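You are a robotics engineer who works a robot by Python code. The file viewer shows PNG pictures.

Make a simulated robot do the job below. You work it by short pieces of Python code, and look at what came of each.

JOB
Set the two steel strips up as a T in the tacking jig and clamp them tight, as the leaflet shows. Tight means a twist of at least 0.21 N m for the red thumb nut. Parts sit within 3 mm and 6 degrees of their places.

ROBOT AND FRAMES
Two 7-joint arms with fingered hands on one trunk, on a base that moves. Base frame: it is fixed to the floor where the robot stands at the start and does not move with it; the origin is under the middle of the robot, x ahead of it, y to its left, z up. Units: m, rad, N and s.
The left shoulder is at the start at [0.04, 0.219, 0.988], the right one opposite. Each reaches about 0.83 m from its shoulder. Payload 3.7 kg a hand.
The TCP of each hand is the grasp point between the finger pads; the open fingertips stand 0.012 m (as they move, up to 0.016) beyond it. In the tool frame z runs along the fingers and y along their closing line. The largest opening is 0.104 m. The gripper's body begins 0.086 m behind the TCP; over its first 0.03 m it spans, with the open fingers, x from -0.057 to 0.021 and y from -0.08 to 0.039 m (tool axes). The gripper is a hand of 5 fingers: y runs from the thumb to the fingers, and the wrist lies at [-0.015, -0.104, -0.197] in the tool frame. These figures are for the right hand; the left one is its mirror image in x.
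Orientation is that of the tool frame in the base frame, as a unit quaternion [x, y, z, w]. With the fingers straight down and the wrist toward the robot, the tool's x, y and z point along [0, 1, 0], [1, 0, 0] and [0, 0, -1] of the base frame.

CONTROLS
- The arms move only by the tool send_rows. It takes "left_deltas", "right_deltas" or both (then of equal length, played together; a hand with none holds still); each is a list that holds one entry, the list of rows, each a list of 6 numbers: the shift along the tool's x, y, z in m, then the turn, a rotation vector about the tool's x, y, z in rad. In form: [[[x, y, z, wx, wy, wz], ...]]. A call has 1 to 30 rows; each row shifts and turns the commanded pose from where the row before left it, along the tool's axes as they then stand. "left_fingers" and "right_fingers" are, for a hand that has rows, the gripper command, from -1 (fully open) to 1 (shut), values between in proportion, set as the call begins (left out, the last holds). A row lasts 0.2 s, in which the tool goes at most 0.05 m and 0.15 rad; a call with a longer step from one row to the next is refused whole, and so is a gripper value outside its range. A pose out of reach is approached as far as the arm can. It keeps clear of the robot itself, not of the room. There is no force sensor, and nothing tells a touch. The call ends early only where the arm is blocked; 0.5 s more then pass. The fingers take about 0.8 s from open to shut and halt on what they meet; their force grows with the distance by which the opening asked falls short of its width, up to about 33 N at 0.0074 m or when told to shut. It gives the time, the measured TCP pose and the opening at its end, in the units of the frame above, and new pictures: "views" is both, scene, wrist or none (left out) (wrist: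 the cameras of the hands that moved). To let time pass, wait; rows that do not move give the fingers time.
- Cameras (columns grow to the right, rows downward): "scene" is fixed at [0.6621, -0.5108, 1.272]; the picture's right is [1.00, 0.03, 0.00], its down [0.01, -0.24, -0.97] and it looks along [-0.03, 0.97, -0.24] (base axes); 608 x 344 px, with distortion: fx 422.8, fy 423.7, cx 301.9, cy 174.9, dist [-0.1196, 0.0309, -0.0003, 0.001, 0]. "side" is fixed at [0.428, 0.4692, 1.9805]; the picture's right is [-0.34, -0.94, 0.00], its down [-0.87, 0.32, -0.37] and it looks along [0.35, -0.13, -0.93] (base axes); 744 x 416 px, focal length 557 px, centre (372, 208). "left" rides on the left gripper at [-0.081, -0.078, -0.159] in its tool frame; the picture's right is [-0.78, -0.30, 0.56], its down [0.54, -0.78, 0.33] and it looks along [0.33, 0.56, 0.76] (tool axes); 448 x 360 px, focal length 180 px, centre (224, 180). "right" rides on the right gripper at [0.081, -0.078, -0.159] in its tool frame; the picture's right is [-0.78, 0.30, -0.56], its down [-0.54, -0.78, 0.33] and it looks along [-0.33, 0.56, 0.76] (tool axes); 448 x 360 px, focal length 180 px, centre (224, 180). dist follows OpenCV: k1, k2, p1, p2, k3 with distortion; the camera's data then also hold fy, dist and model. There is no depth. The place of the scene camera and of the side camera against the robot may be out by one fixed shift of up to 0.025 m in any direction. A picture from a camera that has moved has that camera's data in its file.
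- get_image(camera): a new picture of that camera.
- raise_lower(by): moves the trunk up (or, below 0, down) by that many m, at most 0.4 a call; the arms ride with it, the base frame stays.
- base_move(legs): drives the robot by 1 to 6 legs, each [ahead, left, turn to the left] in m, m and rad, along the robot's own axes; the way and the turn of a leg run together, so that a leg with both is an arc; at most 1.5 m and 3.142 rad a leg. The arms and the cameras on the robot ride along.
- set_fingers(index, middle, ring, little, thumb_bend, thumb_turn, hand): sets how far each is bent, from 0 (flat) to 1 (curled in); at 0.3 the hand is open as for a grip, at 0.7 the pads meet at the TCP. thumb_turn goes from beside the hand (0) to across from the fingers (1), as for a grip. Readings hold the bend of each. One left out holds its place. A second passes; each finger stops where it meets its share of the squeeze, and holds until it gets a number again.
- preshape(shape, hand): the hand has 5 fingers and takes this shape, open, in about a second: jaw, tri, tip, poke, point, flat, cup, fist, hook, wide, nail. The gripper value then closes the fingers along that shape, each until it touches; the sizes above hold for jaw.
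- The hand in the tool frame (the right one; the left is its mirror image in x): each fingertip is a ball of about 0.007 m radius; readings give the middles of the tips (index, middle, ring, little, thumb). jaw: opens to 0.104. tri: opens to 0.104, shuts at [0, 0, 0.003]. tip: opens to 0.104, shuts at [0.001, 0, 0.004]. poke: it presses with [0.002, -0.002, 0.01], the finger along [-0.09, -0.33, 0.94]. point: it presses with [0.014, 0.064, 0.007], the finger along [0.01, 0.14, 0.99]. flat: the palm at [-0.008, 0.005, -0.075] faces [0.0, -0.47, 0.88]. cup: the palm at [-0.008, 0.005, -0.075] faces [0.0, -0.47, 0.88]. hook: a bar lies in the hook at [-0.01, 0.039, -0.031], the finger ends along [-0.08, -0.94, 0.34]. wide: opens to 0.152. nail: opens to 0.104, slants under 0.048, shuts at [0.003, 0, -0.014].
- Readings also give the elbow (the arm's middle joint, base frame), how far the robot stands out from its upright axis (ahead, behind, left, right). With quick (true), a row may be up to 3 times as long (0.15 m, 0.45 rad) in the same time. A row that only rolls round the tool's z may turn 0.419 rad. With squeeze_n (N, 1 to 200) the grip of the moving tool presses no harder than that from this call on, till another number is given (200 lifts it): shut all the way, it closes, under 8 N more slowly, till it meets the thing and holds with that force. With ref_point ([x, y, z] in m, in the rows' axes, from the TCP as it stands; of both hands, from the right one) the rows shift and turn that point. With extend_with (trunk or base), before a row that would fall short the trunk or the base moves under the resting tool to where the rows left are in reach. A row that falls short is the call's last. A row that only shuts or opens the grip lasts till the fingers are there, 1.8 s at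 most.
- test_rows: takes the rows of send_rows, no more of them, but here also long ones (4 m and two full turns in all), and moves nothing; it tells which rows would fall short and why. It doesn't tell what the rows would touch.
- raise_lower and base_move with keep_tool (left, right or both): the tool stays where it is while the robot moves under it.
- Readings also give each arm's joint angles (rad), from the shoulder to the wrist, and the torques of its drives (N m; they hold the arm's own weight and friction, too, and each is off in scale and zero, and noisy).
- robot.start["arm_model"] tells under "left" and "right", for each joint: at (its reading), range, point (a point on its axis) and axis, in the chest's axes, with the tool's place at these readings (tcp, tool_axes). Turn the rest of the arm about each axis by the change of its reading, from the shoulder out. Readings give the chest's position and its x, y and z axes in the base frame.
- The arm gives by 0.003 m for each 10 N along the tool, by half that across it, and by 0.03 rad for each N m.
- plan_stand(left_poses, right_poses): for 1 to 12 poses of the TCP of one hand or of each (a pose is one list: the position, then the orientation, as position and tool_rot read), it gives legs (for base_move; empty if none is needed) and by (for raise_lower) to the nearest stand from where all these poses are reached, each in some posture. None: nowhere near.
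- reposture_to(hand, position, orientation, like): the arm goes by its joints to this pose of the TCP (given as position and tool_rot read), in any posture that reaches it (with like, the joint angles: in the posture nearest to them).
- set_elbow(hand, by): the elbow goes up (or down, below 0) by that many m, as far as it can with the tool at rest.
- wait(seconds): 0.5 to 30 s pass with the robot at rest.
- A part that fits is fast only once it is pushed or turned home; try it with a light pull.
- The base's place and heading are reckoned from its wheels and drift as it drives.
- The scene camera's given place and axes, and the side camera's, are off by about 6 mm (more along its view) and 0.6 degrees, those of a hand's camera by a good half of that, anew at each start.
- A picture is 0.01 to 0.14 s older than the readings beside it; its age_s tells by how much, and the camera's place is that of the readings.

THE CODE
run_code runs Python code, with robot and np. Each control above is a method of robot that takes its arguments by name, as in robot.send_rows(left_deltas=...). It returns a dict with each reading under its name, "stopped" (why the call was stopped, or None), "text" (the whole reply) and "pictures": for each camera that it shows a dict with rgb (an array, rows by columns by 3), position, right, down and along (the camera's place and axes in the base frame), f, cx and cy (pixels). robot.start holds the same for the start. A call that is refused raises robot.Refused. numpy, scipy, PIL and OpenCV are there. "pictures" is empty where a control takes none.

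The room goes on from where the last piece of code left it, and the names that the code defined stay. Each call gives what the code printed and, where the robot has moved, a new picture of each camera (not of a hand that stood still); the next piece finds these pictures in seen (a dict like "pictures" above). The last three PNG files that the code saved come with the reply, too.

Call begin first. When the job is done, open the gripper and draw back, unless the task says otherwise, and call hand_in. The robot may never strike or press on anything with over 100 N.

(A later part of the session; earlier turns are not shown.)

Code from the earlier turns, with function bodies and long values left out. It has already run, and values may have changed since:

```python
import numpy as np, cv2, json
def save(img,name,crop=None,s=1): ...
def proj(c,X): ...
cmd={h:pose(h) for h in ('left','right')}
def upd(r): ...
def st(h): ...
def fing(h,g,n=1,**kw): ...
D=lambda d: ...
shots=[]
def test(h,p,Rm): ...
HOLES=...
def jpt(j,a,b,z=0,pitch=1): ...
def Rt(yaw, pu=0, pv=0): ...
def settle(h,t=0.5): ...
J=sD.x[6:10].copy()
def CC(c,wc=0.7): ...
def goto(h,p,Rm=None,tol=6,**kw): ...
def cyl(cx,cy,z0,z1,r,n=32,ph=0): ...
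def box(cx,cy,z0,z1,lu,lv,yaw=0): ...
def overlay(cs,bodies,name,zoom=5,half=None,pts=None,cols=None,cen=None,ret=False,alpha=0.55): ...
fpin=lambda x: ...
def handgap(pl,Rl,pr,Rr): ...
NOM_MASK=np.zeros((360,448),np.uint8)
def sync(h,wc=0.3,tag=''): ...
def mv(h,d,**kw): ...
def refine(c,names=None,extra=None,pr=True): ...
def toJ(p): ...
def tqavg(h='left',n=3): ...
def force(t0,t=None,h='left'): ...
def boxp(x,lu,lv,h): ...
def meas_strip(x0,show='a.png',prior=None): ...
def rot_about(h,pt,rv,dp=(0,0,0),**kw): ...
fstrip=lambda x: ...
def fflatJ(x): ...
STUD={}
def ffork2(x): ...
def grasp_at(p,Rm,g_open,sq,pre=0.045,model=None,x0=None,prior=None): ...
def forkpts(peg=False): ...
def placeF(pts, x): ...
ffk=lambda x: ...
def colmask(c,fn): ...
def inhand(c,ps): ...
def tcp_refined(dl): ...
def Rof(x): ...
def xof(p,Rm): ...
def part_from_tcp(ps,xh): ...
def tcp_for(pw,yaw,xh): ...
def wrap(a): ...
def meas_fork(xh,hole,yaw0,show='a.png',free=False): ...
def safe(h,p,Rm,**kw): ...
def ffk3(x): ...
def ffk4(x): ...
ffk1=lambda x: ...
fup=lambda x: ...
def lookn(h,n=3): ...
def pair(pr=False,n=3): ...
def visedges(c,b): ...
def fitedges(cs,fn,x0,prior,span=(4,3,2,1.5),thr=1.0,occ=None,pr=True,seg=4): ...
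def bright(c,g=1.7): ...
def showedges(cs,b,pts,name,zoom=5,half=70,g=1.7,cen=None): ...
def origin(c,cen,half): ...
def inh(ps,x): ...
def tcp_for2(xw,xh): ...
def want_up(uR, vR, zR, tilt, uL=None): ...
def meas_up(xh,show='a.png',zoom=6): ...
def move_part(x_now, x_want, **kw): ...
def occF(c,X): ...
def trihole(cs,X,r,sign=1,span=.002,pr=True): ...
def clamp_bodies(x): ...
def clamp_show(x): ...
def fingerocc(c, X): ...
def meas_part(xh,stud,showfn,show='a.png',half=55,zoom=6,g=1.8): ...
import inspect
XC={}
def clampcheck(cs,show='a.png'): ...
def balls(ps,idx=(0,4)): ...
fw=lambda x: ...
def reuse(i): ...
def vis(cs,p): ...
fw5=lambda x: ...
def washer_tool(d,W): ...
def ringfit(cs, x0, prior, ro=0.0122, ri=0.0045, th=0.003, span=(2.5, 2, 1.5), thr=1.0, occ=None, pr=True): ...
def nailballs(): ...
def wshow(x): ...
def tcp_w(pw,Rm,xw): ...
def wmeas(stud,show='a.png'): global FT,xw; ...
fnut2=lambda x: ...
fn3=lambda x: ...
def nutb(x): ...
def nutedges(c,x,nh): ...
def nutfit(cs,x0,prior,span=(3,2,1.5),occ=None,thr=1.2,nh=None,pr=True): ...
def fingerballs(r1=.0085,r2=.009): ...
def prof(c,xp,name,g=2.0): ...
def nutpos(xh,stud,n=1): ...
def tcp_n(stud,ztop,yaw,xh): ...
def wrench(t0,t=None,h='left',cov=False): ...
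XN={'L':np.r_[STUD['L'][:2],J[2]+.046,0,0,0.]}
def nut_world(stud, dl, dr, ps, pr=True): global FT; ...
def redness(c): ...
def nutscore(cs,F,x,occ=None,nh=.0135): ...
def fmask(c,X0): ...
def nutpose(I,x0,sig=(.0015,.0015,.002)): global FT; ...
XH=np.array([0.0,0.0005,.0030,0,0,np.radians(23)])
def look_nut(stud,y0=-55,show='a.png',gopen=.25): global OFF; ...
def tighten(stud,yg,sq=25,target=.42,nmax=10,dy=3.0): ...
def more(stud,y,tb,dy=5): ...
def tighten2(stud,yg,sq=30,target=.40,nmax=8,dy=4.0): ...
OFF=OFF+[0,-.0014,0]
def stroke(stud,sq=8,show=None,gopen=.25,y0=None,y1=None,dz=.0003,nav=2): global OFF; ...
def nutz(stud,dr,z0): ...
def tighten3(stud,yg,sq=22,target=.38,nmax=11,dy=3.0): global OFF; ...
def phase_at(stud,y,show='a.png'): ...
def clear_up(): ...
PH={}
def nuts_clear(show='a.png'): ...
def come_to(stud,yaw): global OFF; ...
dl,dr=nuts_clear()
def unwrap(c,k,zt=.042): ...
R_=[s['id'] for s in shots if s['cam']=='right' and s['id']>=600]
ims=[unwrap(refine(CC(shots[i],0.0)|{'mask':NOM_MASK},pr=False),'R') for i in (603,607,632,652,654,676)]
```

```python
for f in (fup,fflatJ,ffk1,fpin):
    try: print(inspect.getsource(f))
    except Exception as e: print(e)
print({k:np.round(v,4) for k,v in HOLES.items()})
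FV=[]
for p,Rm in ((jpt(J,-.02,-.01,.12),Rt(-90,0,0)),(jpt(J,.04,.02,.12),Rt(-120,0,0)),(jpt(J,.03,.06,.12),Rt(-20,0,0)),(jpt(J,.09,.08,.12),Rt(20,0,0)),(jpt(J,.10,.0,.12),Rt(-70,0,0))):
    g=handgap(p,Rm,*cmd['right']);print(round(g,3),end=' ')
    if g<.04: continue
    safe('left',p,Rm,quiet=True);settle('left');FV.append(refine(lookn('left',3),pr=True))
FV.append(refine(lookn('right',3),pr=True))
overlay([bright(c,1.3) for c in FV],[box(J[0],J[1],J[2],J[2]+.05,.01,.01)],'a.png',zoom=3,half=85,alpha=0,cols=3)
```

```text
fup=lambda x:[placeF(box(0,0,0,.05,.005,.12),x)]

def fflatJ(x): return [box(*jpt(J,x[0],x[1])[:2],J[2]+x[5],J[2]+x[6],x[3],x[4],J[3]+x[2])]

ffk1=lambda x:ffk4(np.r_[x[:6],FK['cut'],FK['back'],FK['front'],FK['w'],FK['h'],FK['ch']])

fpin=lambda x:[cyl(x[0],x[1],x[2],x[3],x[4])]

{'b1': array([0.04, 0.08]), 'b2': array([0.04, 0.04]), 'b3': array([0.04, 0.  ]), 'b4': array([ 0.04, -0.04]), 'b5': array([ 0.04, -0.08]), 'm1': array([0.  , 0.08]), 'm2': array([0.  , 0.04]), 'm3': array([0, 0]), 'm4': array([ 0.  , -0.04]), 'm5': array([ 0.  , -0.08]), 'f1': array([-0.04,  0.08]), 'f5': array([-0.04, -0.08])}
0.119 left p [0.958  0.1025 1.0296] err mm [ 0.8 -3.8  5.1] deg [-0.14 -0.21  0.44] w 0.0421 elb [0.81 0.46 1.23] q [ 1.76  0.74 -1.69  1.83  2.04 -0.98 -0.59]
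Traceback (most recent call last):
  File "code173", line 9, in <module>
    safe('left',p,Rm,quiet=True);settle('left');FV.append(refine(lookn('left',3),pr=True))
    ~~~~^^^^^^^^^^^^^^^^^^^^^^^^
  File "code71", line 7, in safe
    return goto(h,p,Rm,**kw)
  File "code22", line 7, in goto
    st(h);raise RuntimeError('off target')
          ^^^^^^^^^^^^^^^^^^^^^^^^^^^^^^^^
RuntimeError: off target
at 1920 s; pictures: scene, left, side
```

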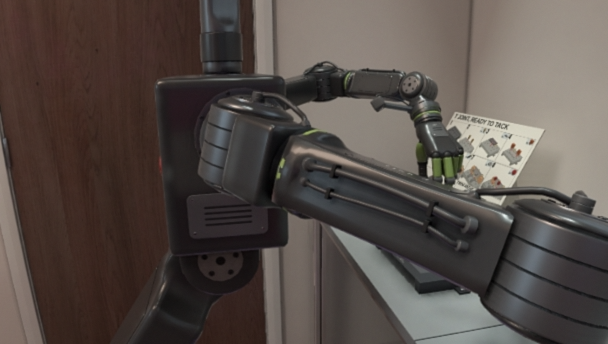

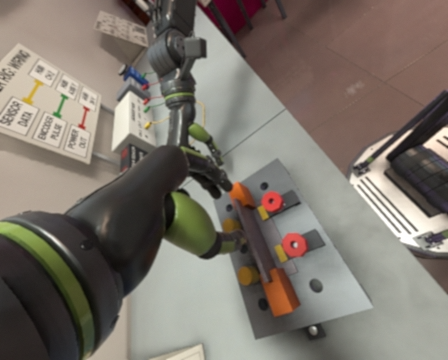

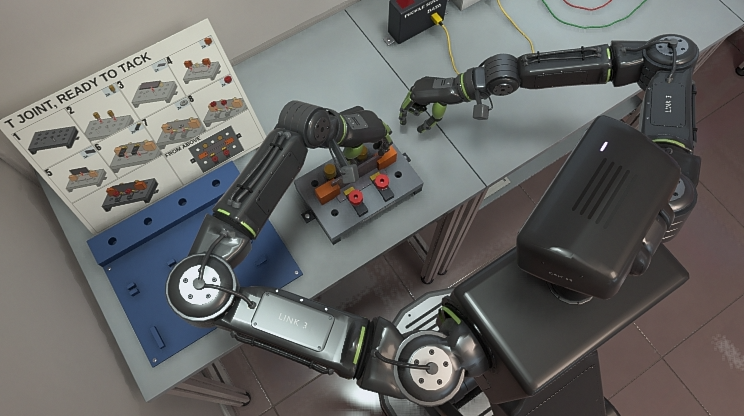

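```python
sync('left');FV=[]
for p,Rm in ((jpt(J,-.02,-.01,.12),Rt(-90,0,0)),(jpt(J,.04,.02,.12),Rt(-120,0,0)),(jpt(J,.03,.06,.12),Rt(-20,0,0)),(jpt(J,.09,.08,.12),Rt(20,0,0)),(jpt(J,.10,.0,.12),Rt(-70,0,0))):
    g=handgap(p,Rm,*cmd['right']);print(round(g,3),end=' ')
    if g<.04: continue
    safe('left',p,Rm,quiet=True);sync('left');FV.append(refine(lookn('left',3),pr=True))
FV.append(refine(lookn('right',3),pr=True))
overlay([bright(c,1.3) for c in FV],[box(J[0],J[1],J[2],J[2]+.05,.01,.01)],'a.png',zoom=3,half=85,alpha=0,cols=3)
```

```text
0.119  refine left ['b5', 'f1', 'f5'] [ 0.3 -0.4  0.4  1.3  0.4  0. ] res 0.03
0.133  refine left ['b1', 'b3', 'b5', 'f1'] [-0.   0.4  0.3 -0.4 -0.2  0.5] res 0.08
0.185  refine left ['b1', 'b3', 'b5', 'f1', 'f5'] [ 0.  -0.8  0.3  0.9 -0.9 -2. ] res 0.03
0.194  refine left ['b1', 'b3', 'b5', 'f1'] [-0.1 -0.2  0.7  0.9 -0.9 -0.8] res 0.02
0.133  refine left ['b1', 'b3', 'b5', 'f1', 'f5'] [ 0.3 -0.1  0.8 -0.1 -1.1 -0.1] res 0.09
 refine right ['b5', 'f5'] [-0.2 -0.3  0.2 -0.3 -0.3  1.4] res 0.04
at 1934 s; pictures: scene, left, side, a.png
```

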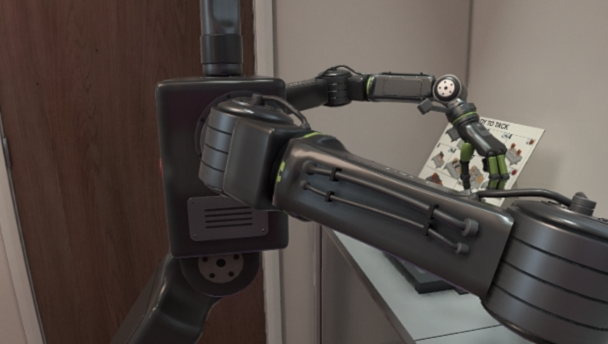

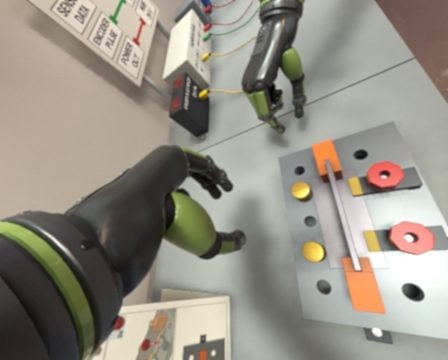

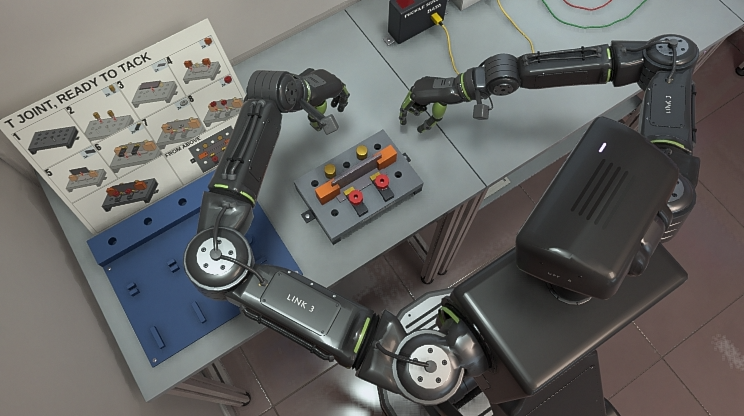

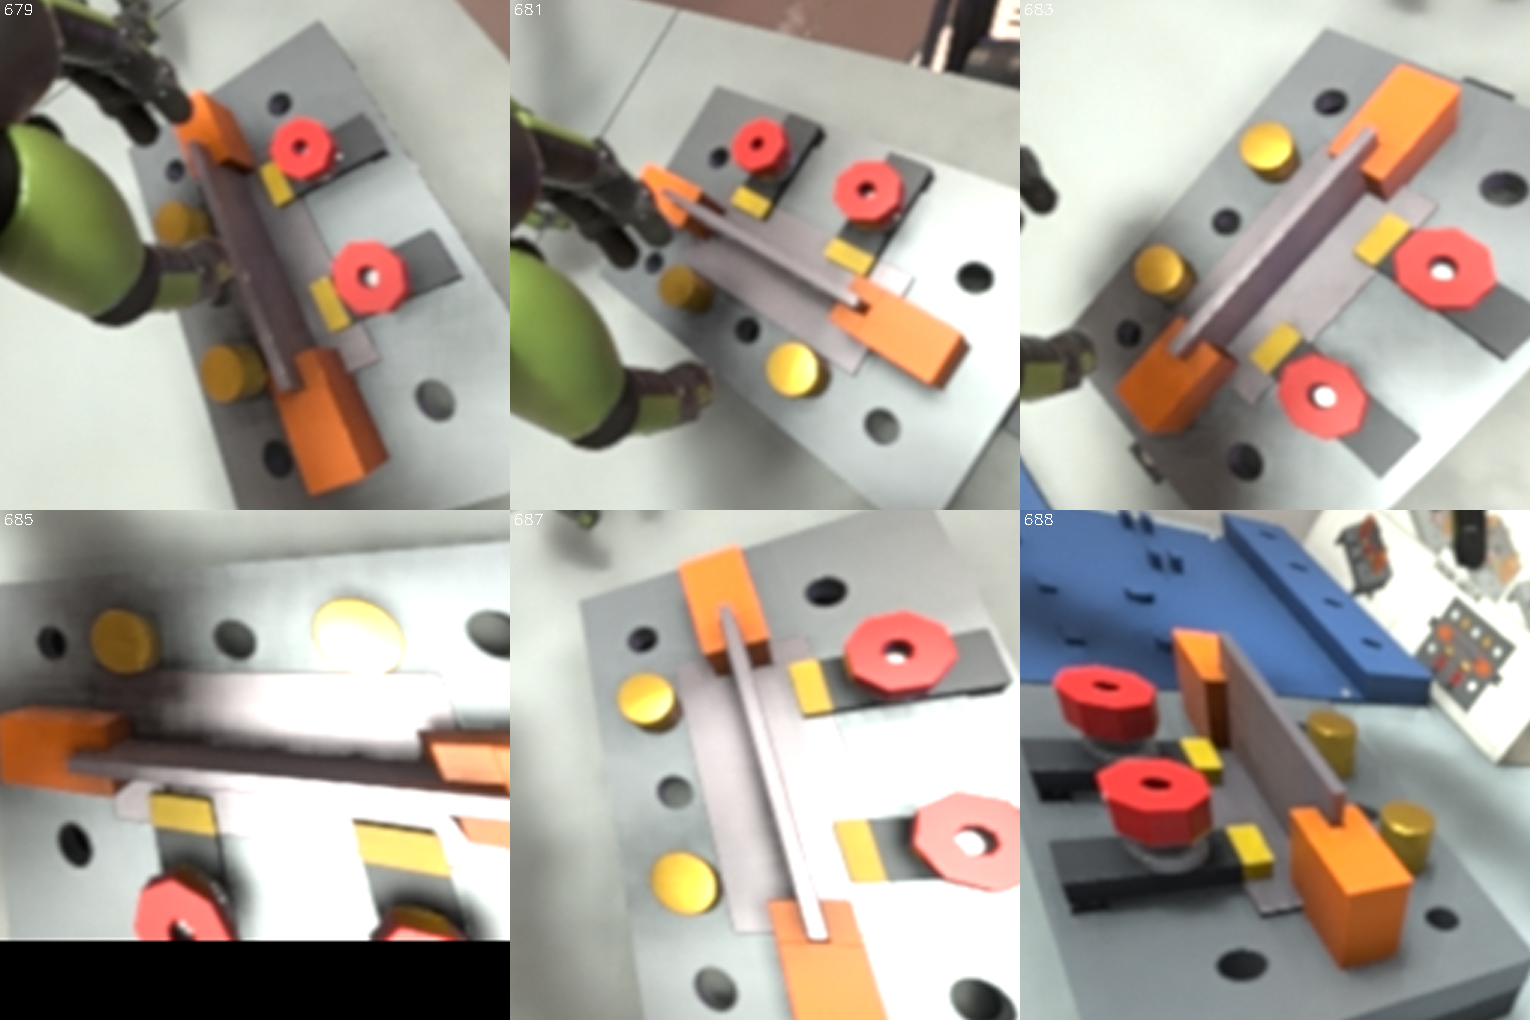

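```python
V=[FV[i] for i in (1,2,4,5)]
xu,pts=fitedges(V,fup,np.r_[jpt(J,0,0,.005),0,0,J[3]],[.002,.002,.002,.03,.03,.03],span=(2.5,2,1.5),thr=1.0)
print('upright',np.round(toJ(xu[:3])*1000,1),np.round(np.degrees(xu[3:]-[0,0,J[3]]),1))
ffl=lambda x:[placeF(box(0,0,0,.004,.056,.12),x)]
xf,pts=fitedges(V,ffl,np.r_[jpt(J,0,0,.0005),0,0,J[3]],[.002,.002,.001,.005,.005,.03],span=(2.5,2,1.5),thr=1.0)
print('flat',np.round(toJ(xf[:3])*1000,1),np.round(np.degrees(xf[3:]-[0,0,J[3]]),1))
clampcheck([FV[i] for i in (0,1,2,4,5)],show=None)
B=fup(xu)+ffl(xf)+[clamp_bodies(XC[k])[0] for k in 'LR']+[cyl(*jpt(J,.04,s*.04)[:2],J[2],J[2]+.026,.01) for s in (1,-1)]+[box(*jpt(J,0,s*.071)[:2],J[2],J[2]+.04,.024,.046,J[3]) for s in (1,-1)]
overlay([bright(c,1.1) for c in V],B,'a.png',zoom=4,half=92,alpha=.45,cols=2)
```

```text
n 252 med 0.27
upright [-0.5 -0.8  4.8] [-0.3 -0.8 -0.2]
n 230 med 0.37
flat [-0.5  0.2  0.8] [ 0.4 -3.1  0.1]
L [-47.8  31.5  15.1] [-0.1 -1.7 -0.5]
R [-49.5 -32.8  14.9] [ 1.  -1.6 -1.5]
at 1934 s; pictures: a.png
```

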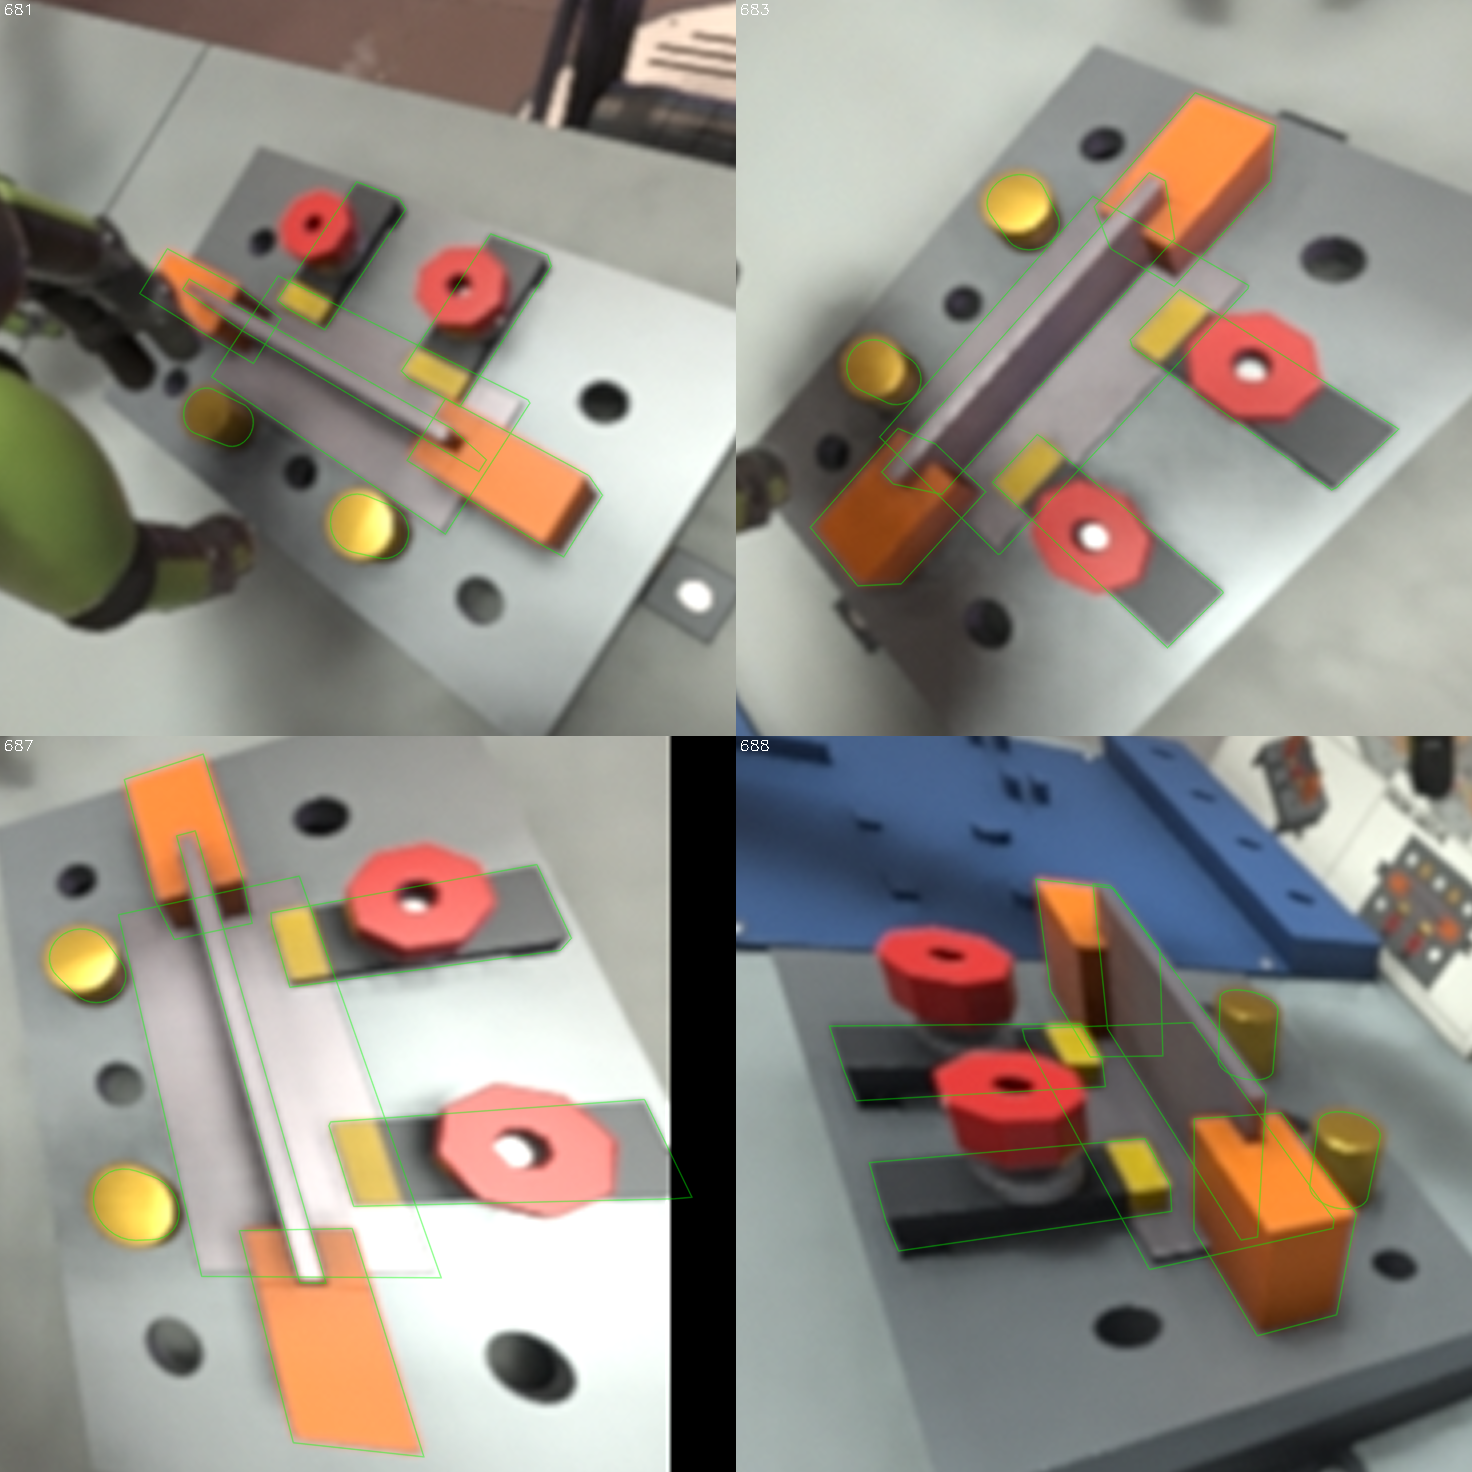

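```python
ffl2=lambda x:[placeF(box(0,0,0,.004,x[6],x[7]),x[:6])]
def occ_flat(c,X):
    # hidden behind the upright, forks, clamps or pins?
    o=toJ(c['position']);p=toJ(X)
    for s in np.linspace(.01,.5,60):
        q=p+s*(o-p)
        if abs(q[0])<.004 and abs(q[1])<.062 and q[2]<.056: return True
        if abs(q[0])<.014 and .046<abs(q[1])<.096 and q[2]<.041: return True
        if -.08<q[0]<-.013 and .019<abs(q[1])<.045 and q[2]<.016: return True
        if np.hypot(q[0]+.048,abs(q[1])-.032)<.017 and q[2]<.043: return True
        if np.hypot(q[0]-.04,abs(q[1])-.04)<.012 and q[2]<.027: return True
    return False
xf,pts=fitedges([FV[i] for i in (1,2,3,4,5)],ffl2,np.r_[jpt(J,0,0,.0005),0,0,J[3],.055,.119],[.002,.002,.001,.03,.03,.03,.002,.002],span=(2.5,2,1.5),thr=1.0,occ=occ_flat)
print('flat',np.round(toJ(xf[:3])*1000,1),np.round(np.degrees(xf[3:6]-[0,0,J[3]]),1),np.round(xf[6:]*1000,1))
safe('left',[1.0,.22,1.08],D(-30),quiet=True)
safe('left',[.93,.32,1.10],D(0))
sync('right');st('right')
p,Rm=cmd['right'];test('right',p+[0,-.02,.12],Rm)
```

```text
n 194 med 0.18
flat [ 0.3 -0.7  0.4] [ 0.7 -0.2 -0.2] [ 53.9 118.1]
left p [0.9262 0.321  1.1001] err mm [-3.8  1.   0.1] deg [-0.14  0.18 -0.05] w 0.0421 elb [0.65 0.56 1.24] q [ 2.21  1.34 -1.82  2.3   1.4  -1.38  0.98]
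right p [ 1.0131 -0.0516  0.9222] err mm [-1.  -0.9  0.4] deg [-0.   -0.03  0.04] w 0.0221 elb [ 0.76 -0.43  1.14] q [ 1.32  0.96 -1.65  1.89  1.35 -0.39  0.38]
every row is in reach
right fingertips at the last pose, as now bent (base frame): [[1.012, 0.186, 1.043], [1.01, 0.144, 1.081], [1.022, 0.13, 1.082], [1.031, 0.121, 1.085], [0.988, 0.156, 1.033]]
at 1938 s; pictures: scene, left, side
```

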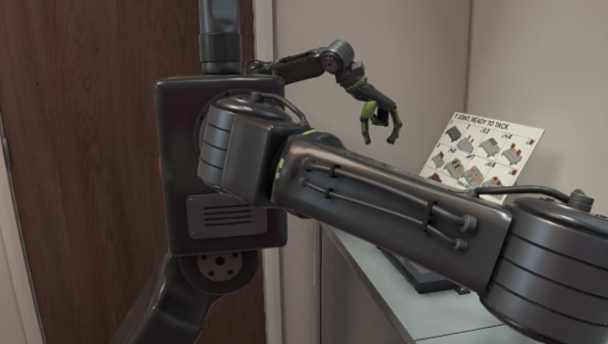

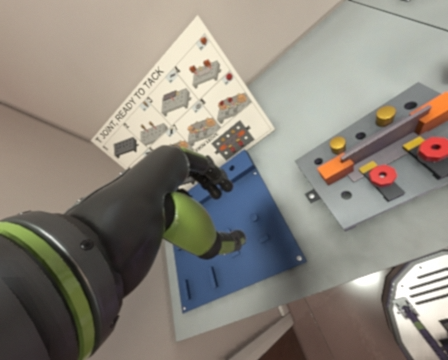

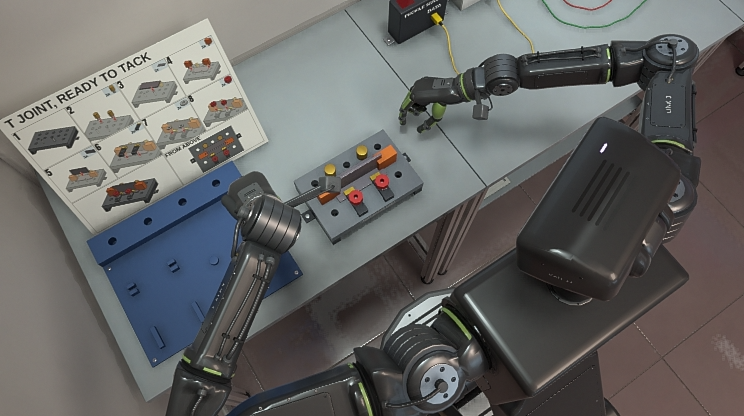

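```python
p,Rm=cmd['right'];safe('right',p+[0,-.02,.12],Rm,step=.02)
p,Rm=cmd['right'];safe('right',p+[-.03,-.03,.03],Rm,step=.02)
fing('right',-1,n=5,squeeze_n=200);fing('left',-1,n=5,squeeze_n=200)
upd(robot.wait(seconds=3));st('left');st('right')
r=robot.get_image(camera='side')['pictures']['side']['rgb'];r0=robot.start['pictures']['side']['rgb']
save(np.vstack([cv2.resize(r0,None,fx=1.6,fy=1.6,interpolation=cv2.INTER_CUBIC),cv2.resize(r,None,fx=1.6,fy=1.6,interpolation=cv2.INTER_CUBIC)]),'a.png')
save(cv2.resize(r[110:260,275:445],None,fx=6,fy=6,interpolation=cv2.INTER_CUBIC),'b.png')
```

```text
right p [ 1.0139 -0.0728  1.041 ] err mm [-0.2 -2.1 -0.8] deg [-0.   -0.03  0.04] w 0.0221 elb [ 0.75 -0.45  1.18] q [ 1.51  1.05 -1.5   1.97  1.62 -0.64  0.3 ]
right p [ 0.9836 -0.1018  1.0697] err mm [-0.5 -1.1 -2.1] deg [ 0.03 -0.18  0.01] w 0.0221 elb [ 0.71 -0.47  1.19] q [ 1.55  1.19 -1.44  2.06  1.72 -0.71  0.26]
left p [0.9275 0.3202 1.1001] err mm [-2.5  0.2  0.1] deg [-0.14  0.18 -0.05] w 0.1031 elb [0.65 0.56 1.25] q [ 2.23  1.34 -1.85  2.3   1.39 -1.36  0.98]
right p [ 0.9833 -0.1017  1.0695] err mm [-0.8 -1.  -2.3] deg [-0.01 -0.   -0.06] w 0.0907 elb [ 0.71 -0.47  1.19] q [ 1.54  1.19 -1.44  2.06  1.72 -0.71  0.26]
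at 1955 s; pictures: scene, right, left, side, a.png, b.png
```

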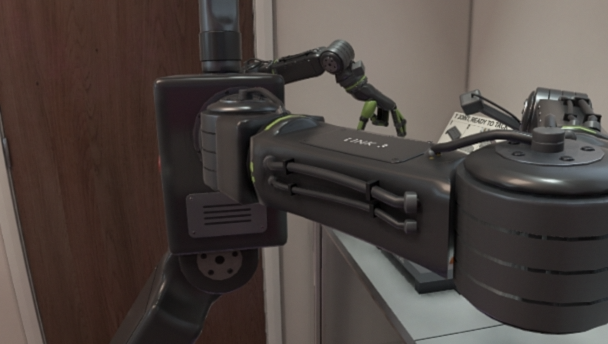

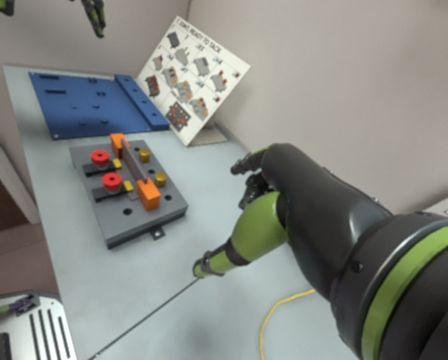

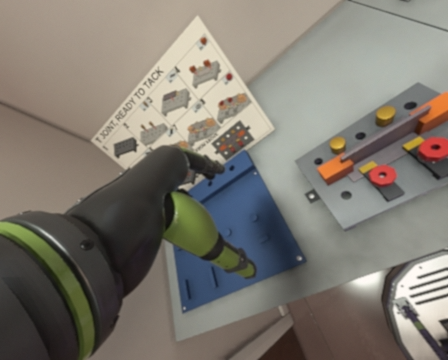

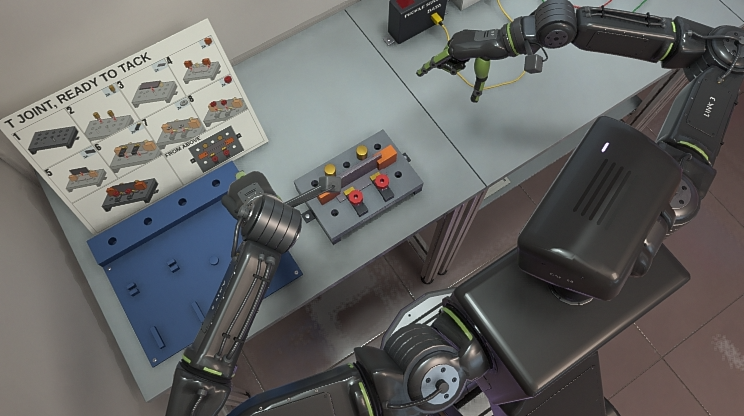

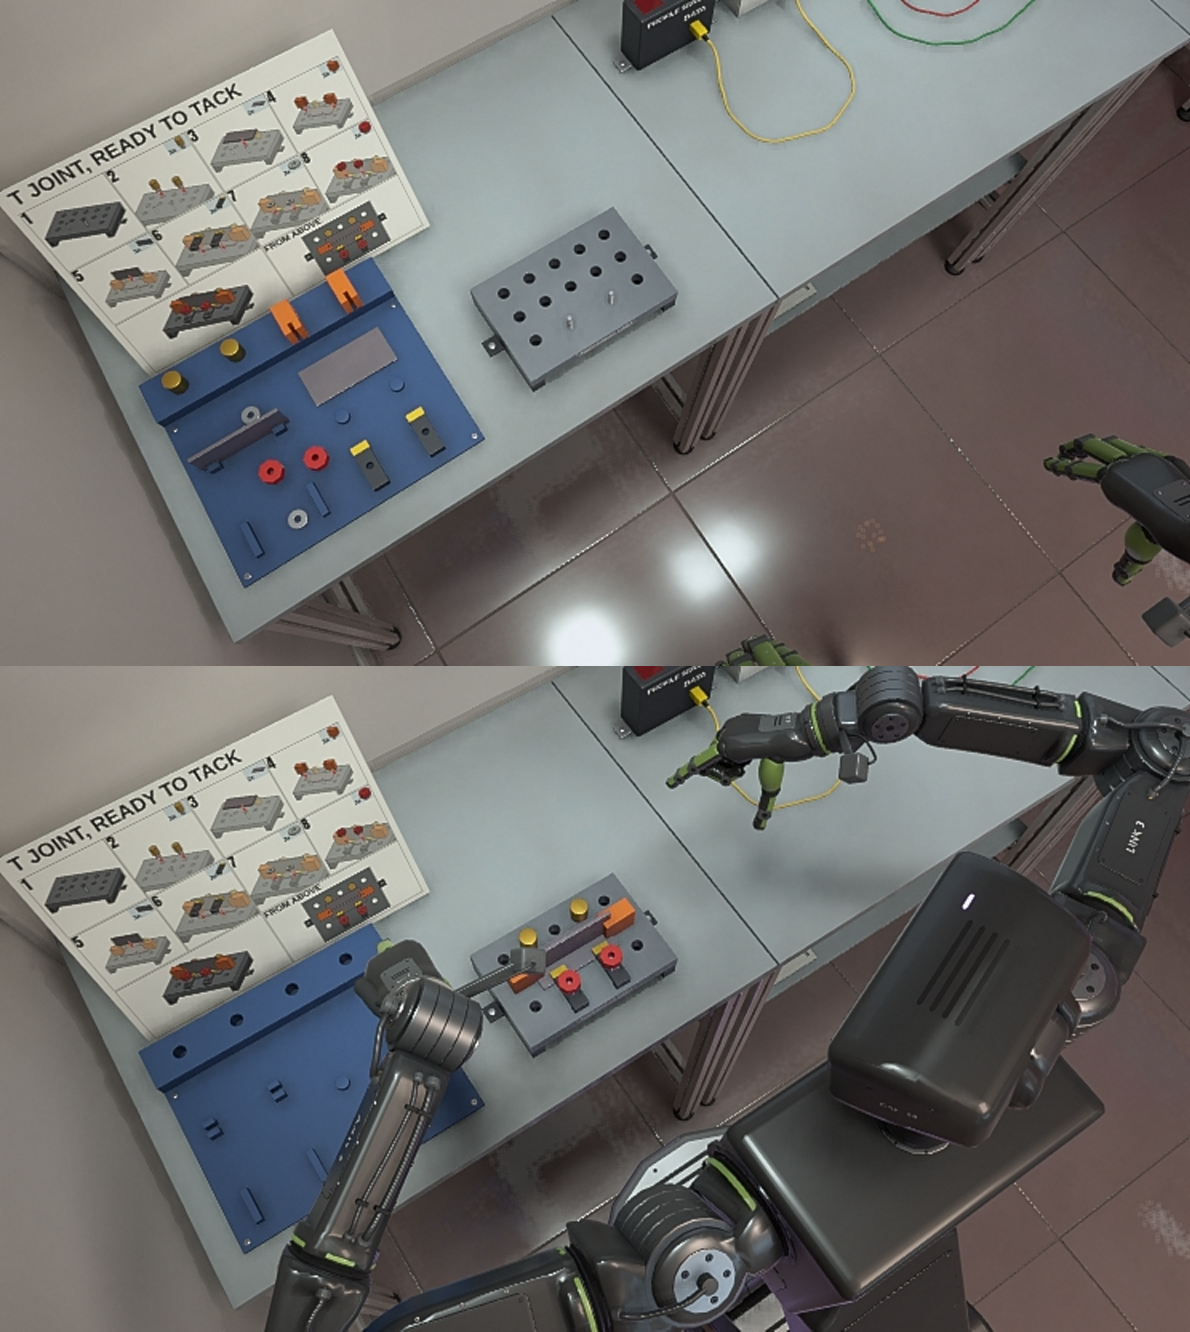

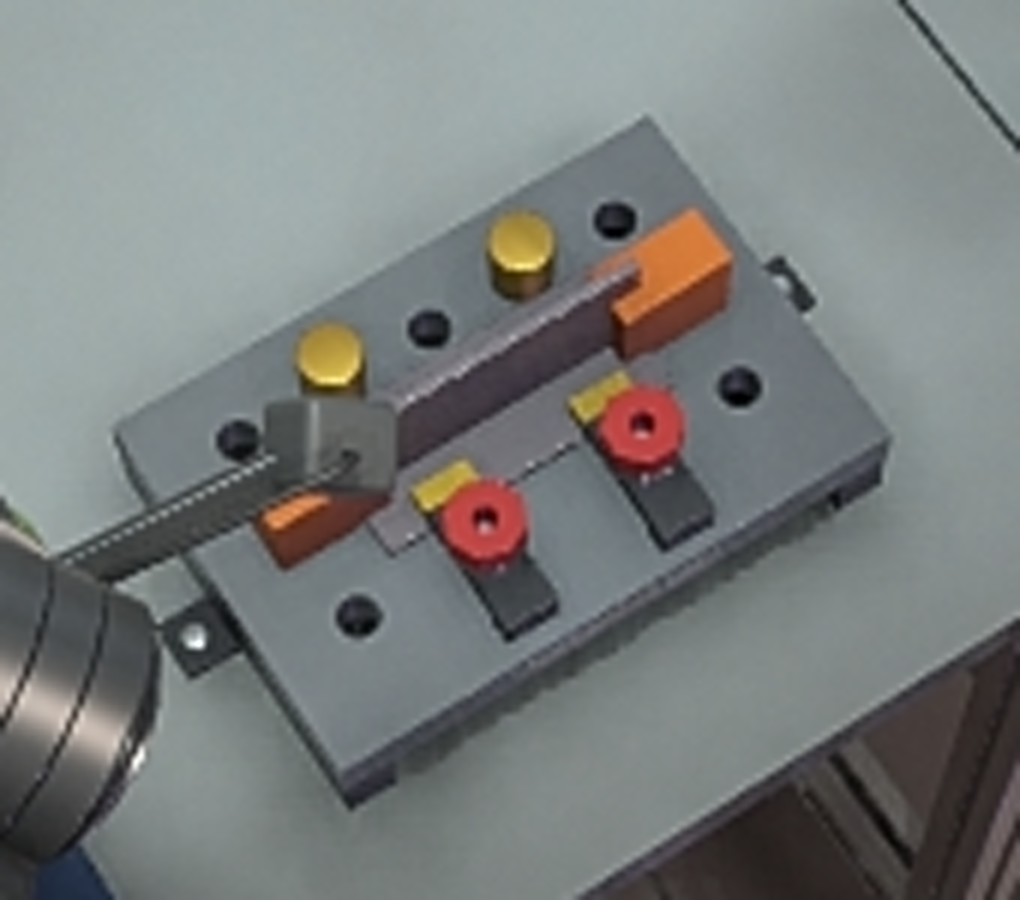

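Request:
hand_in()

```text
Handed in.
```

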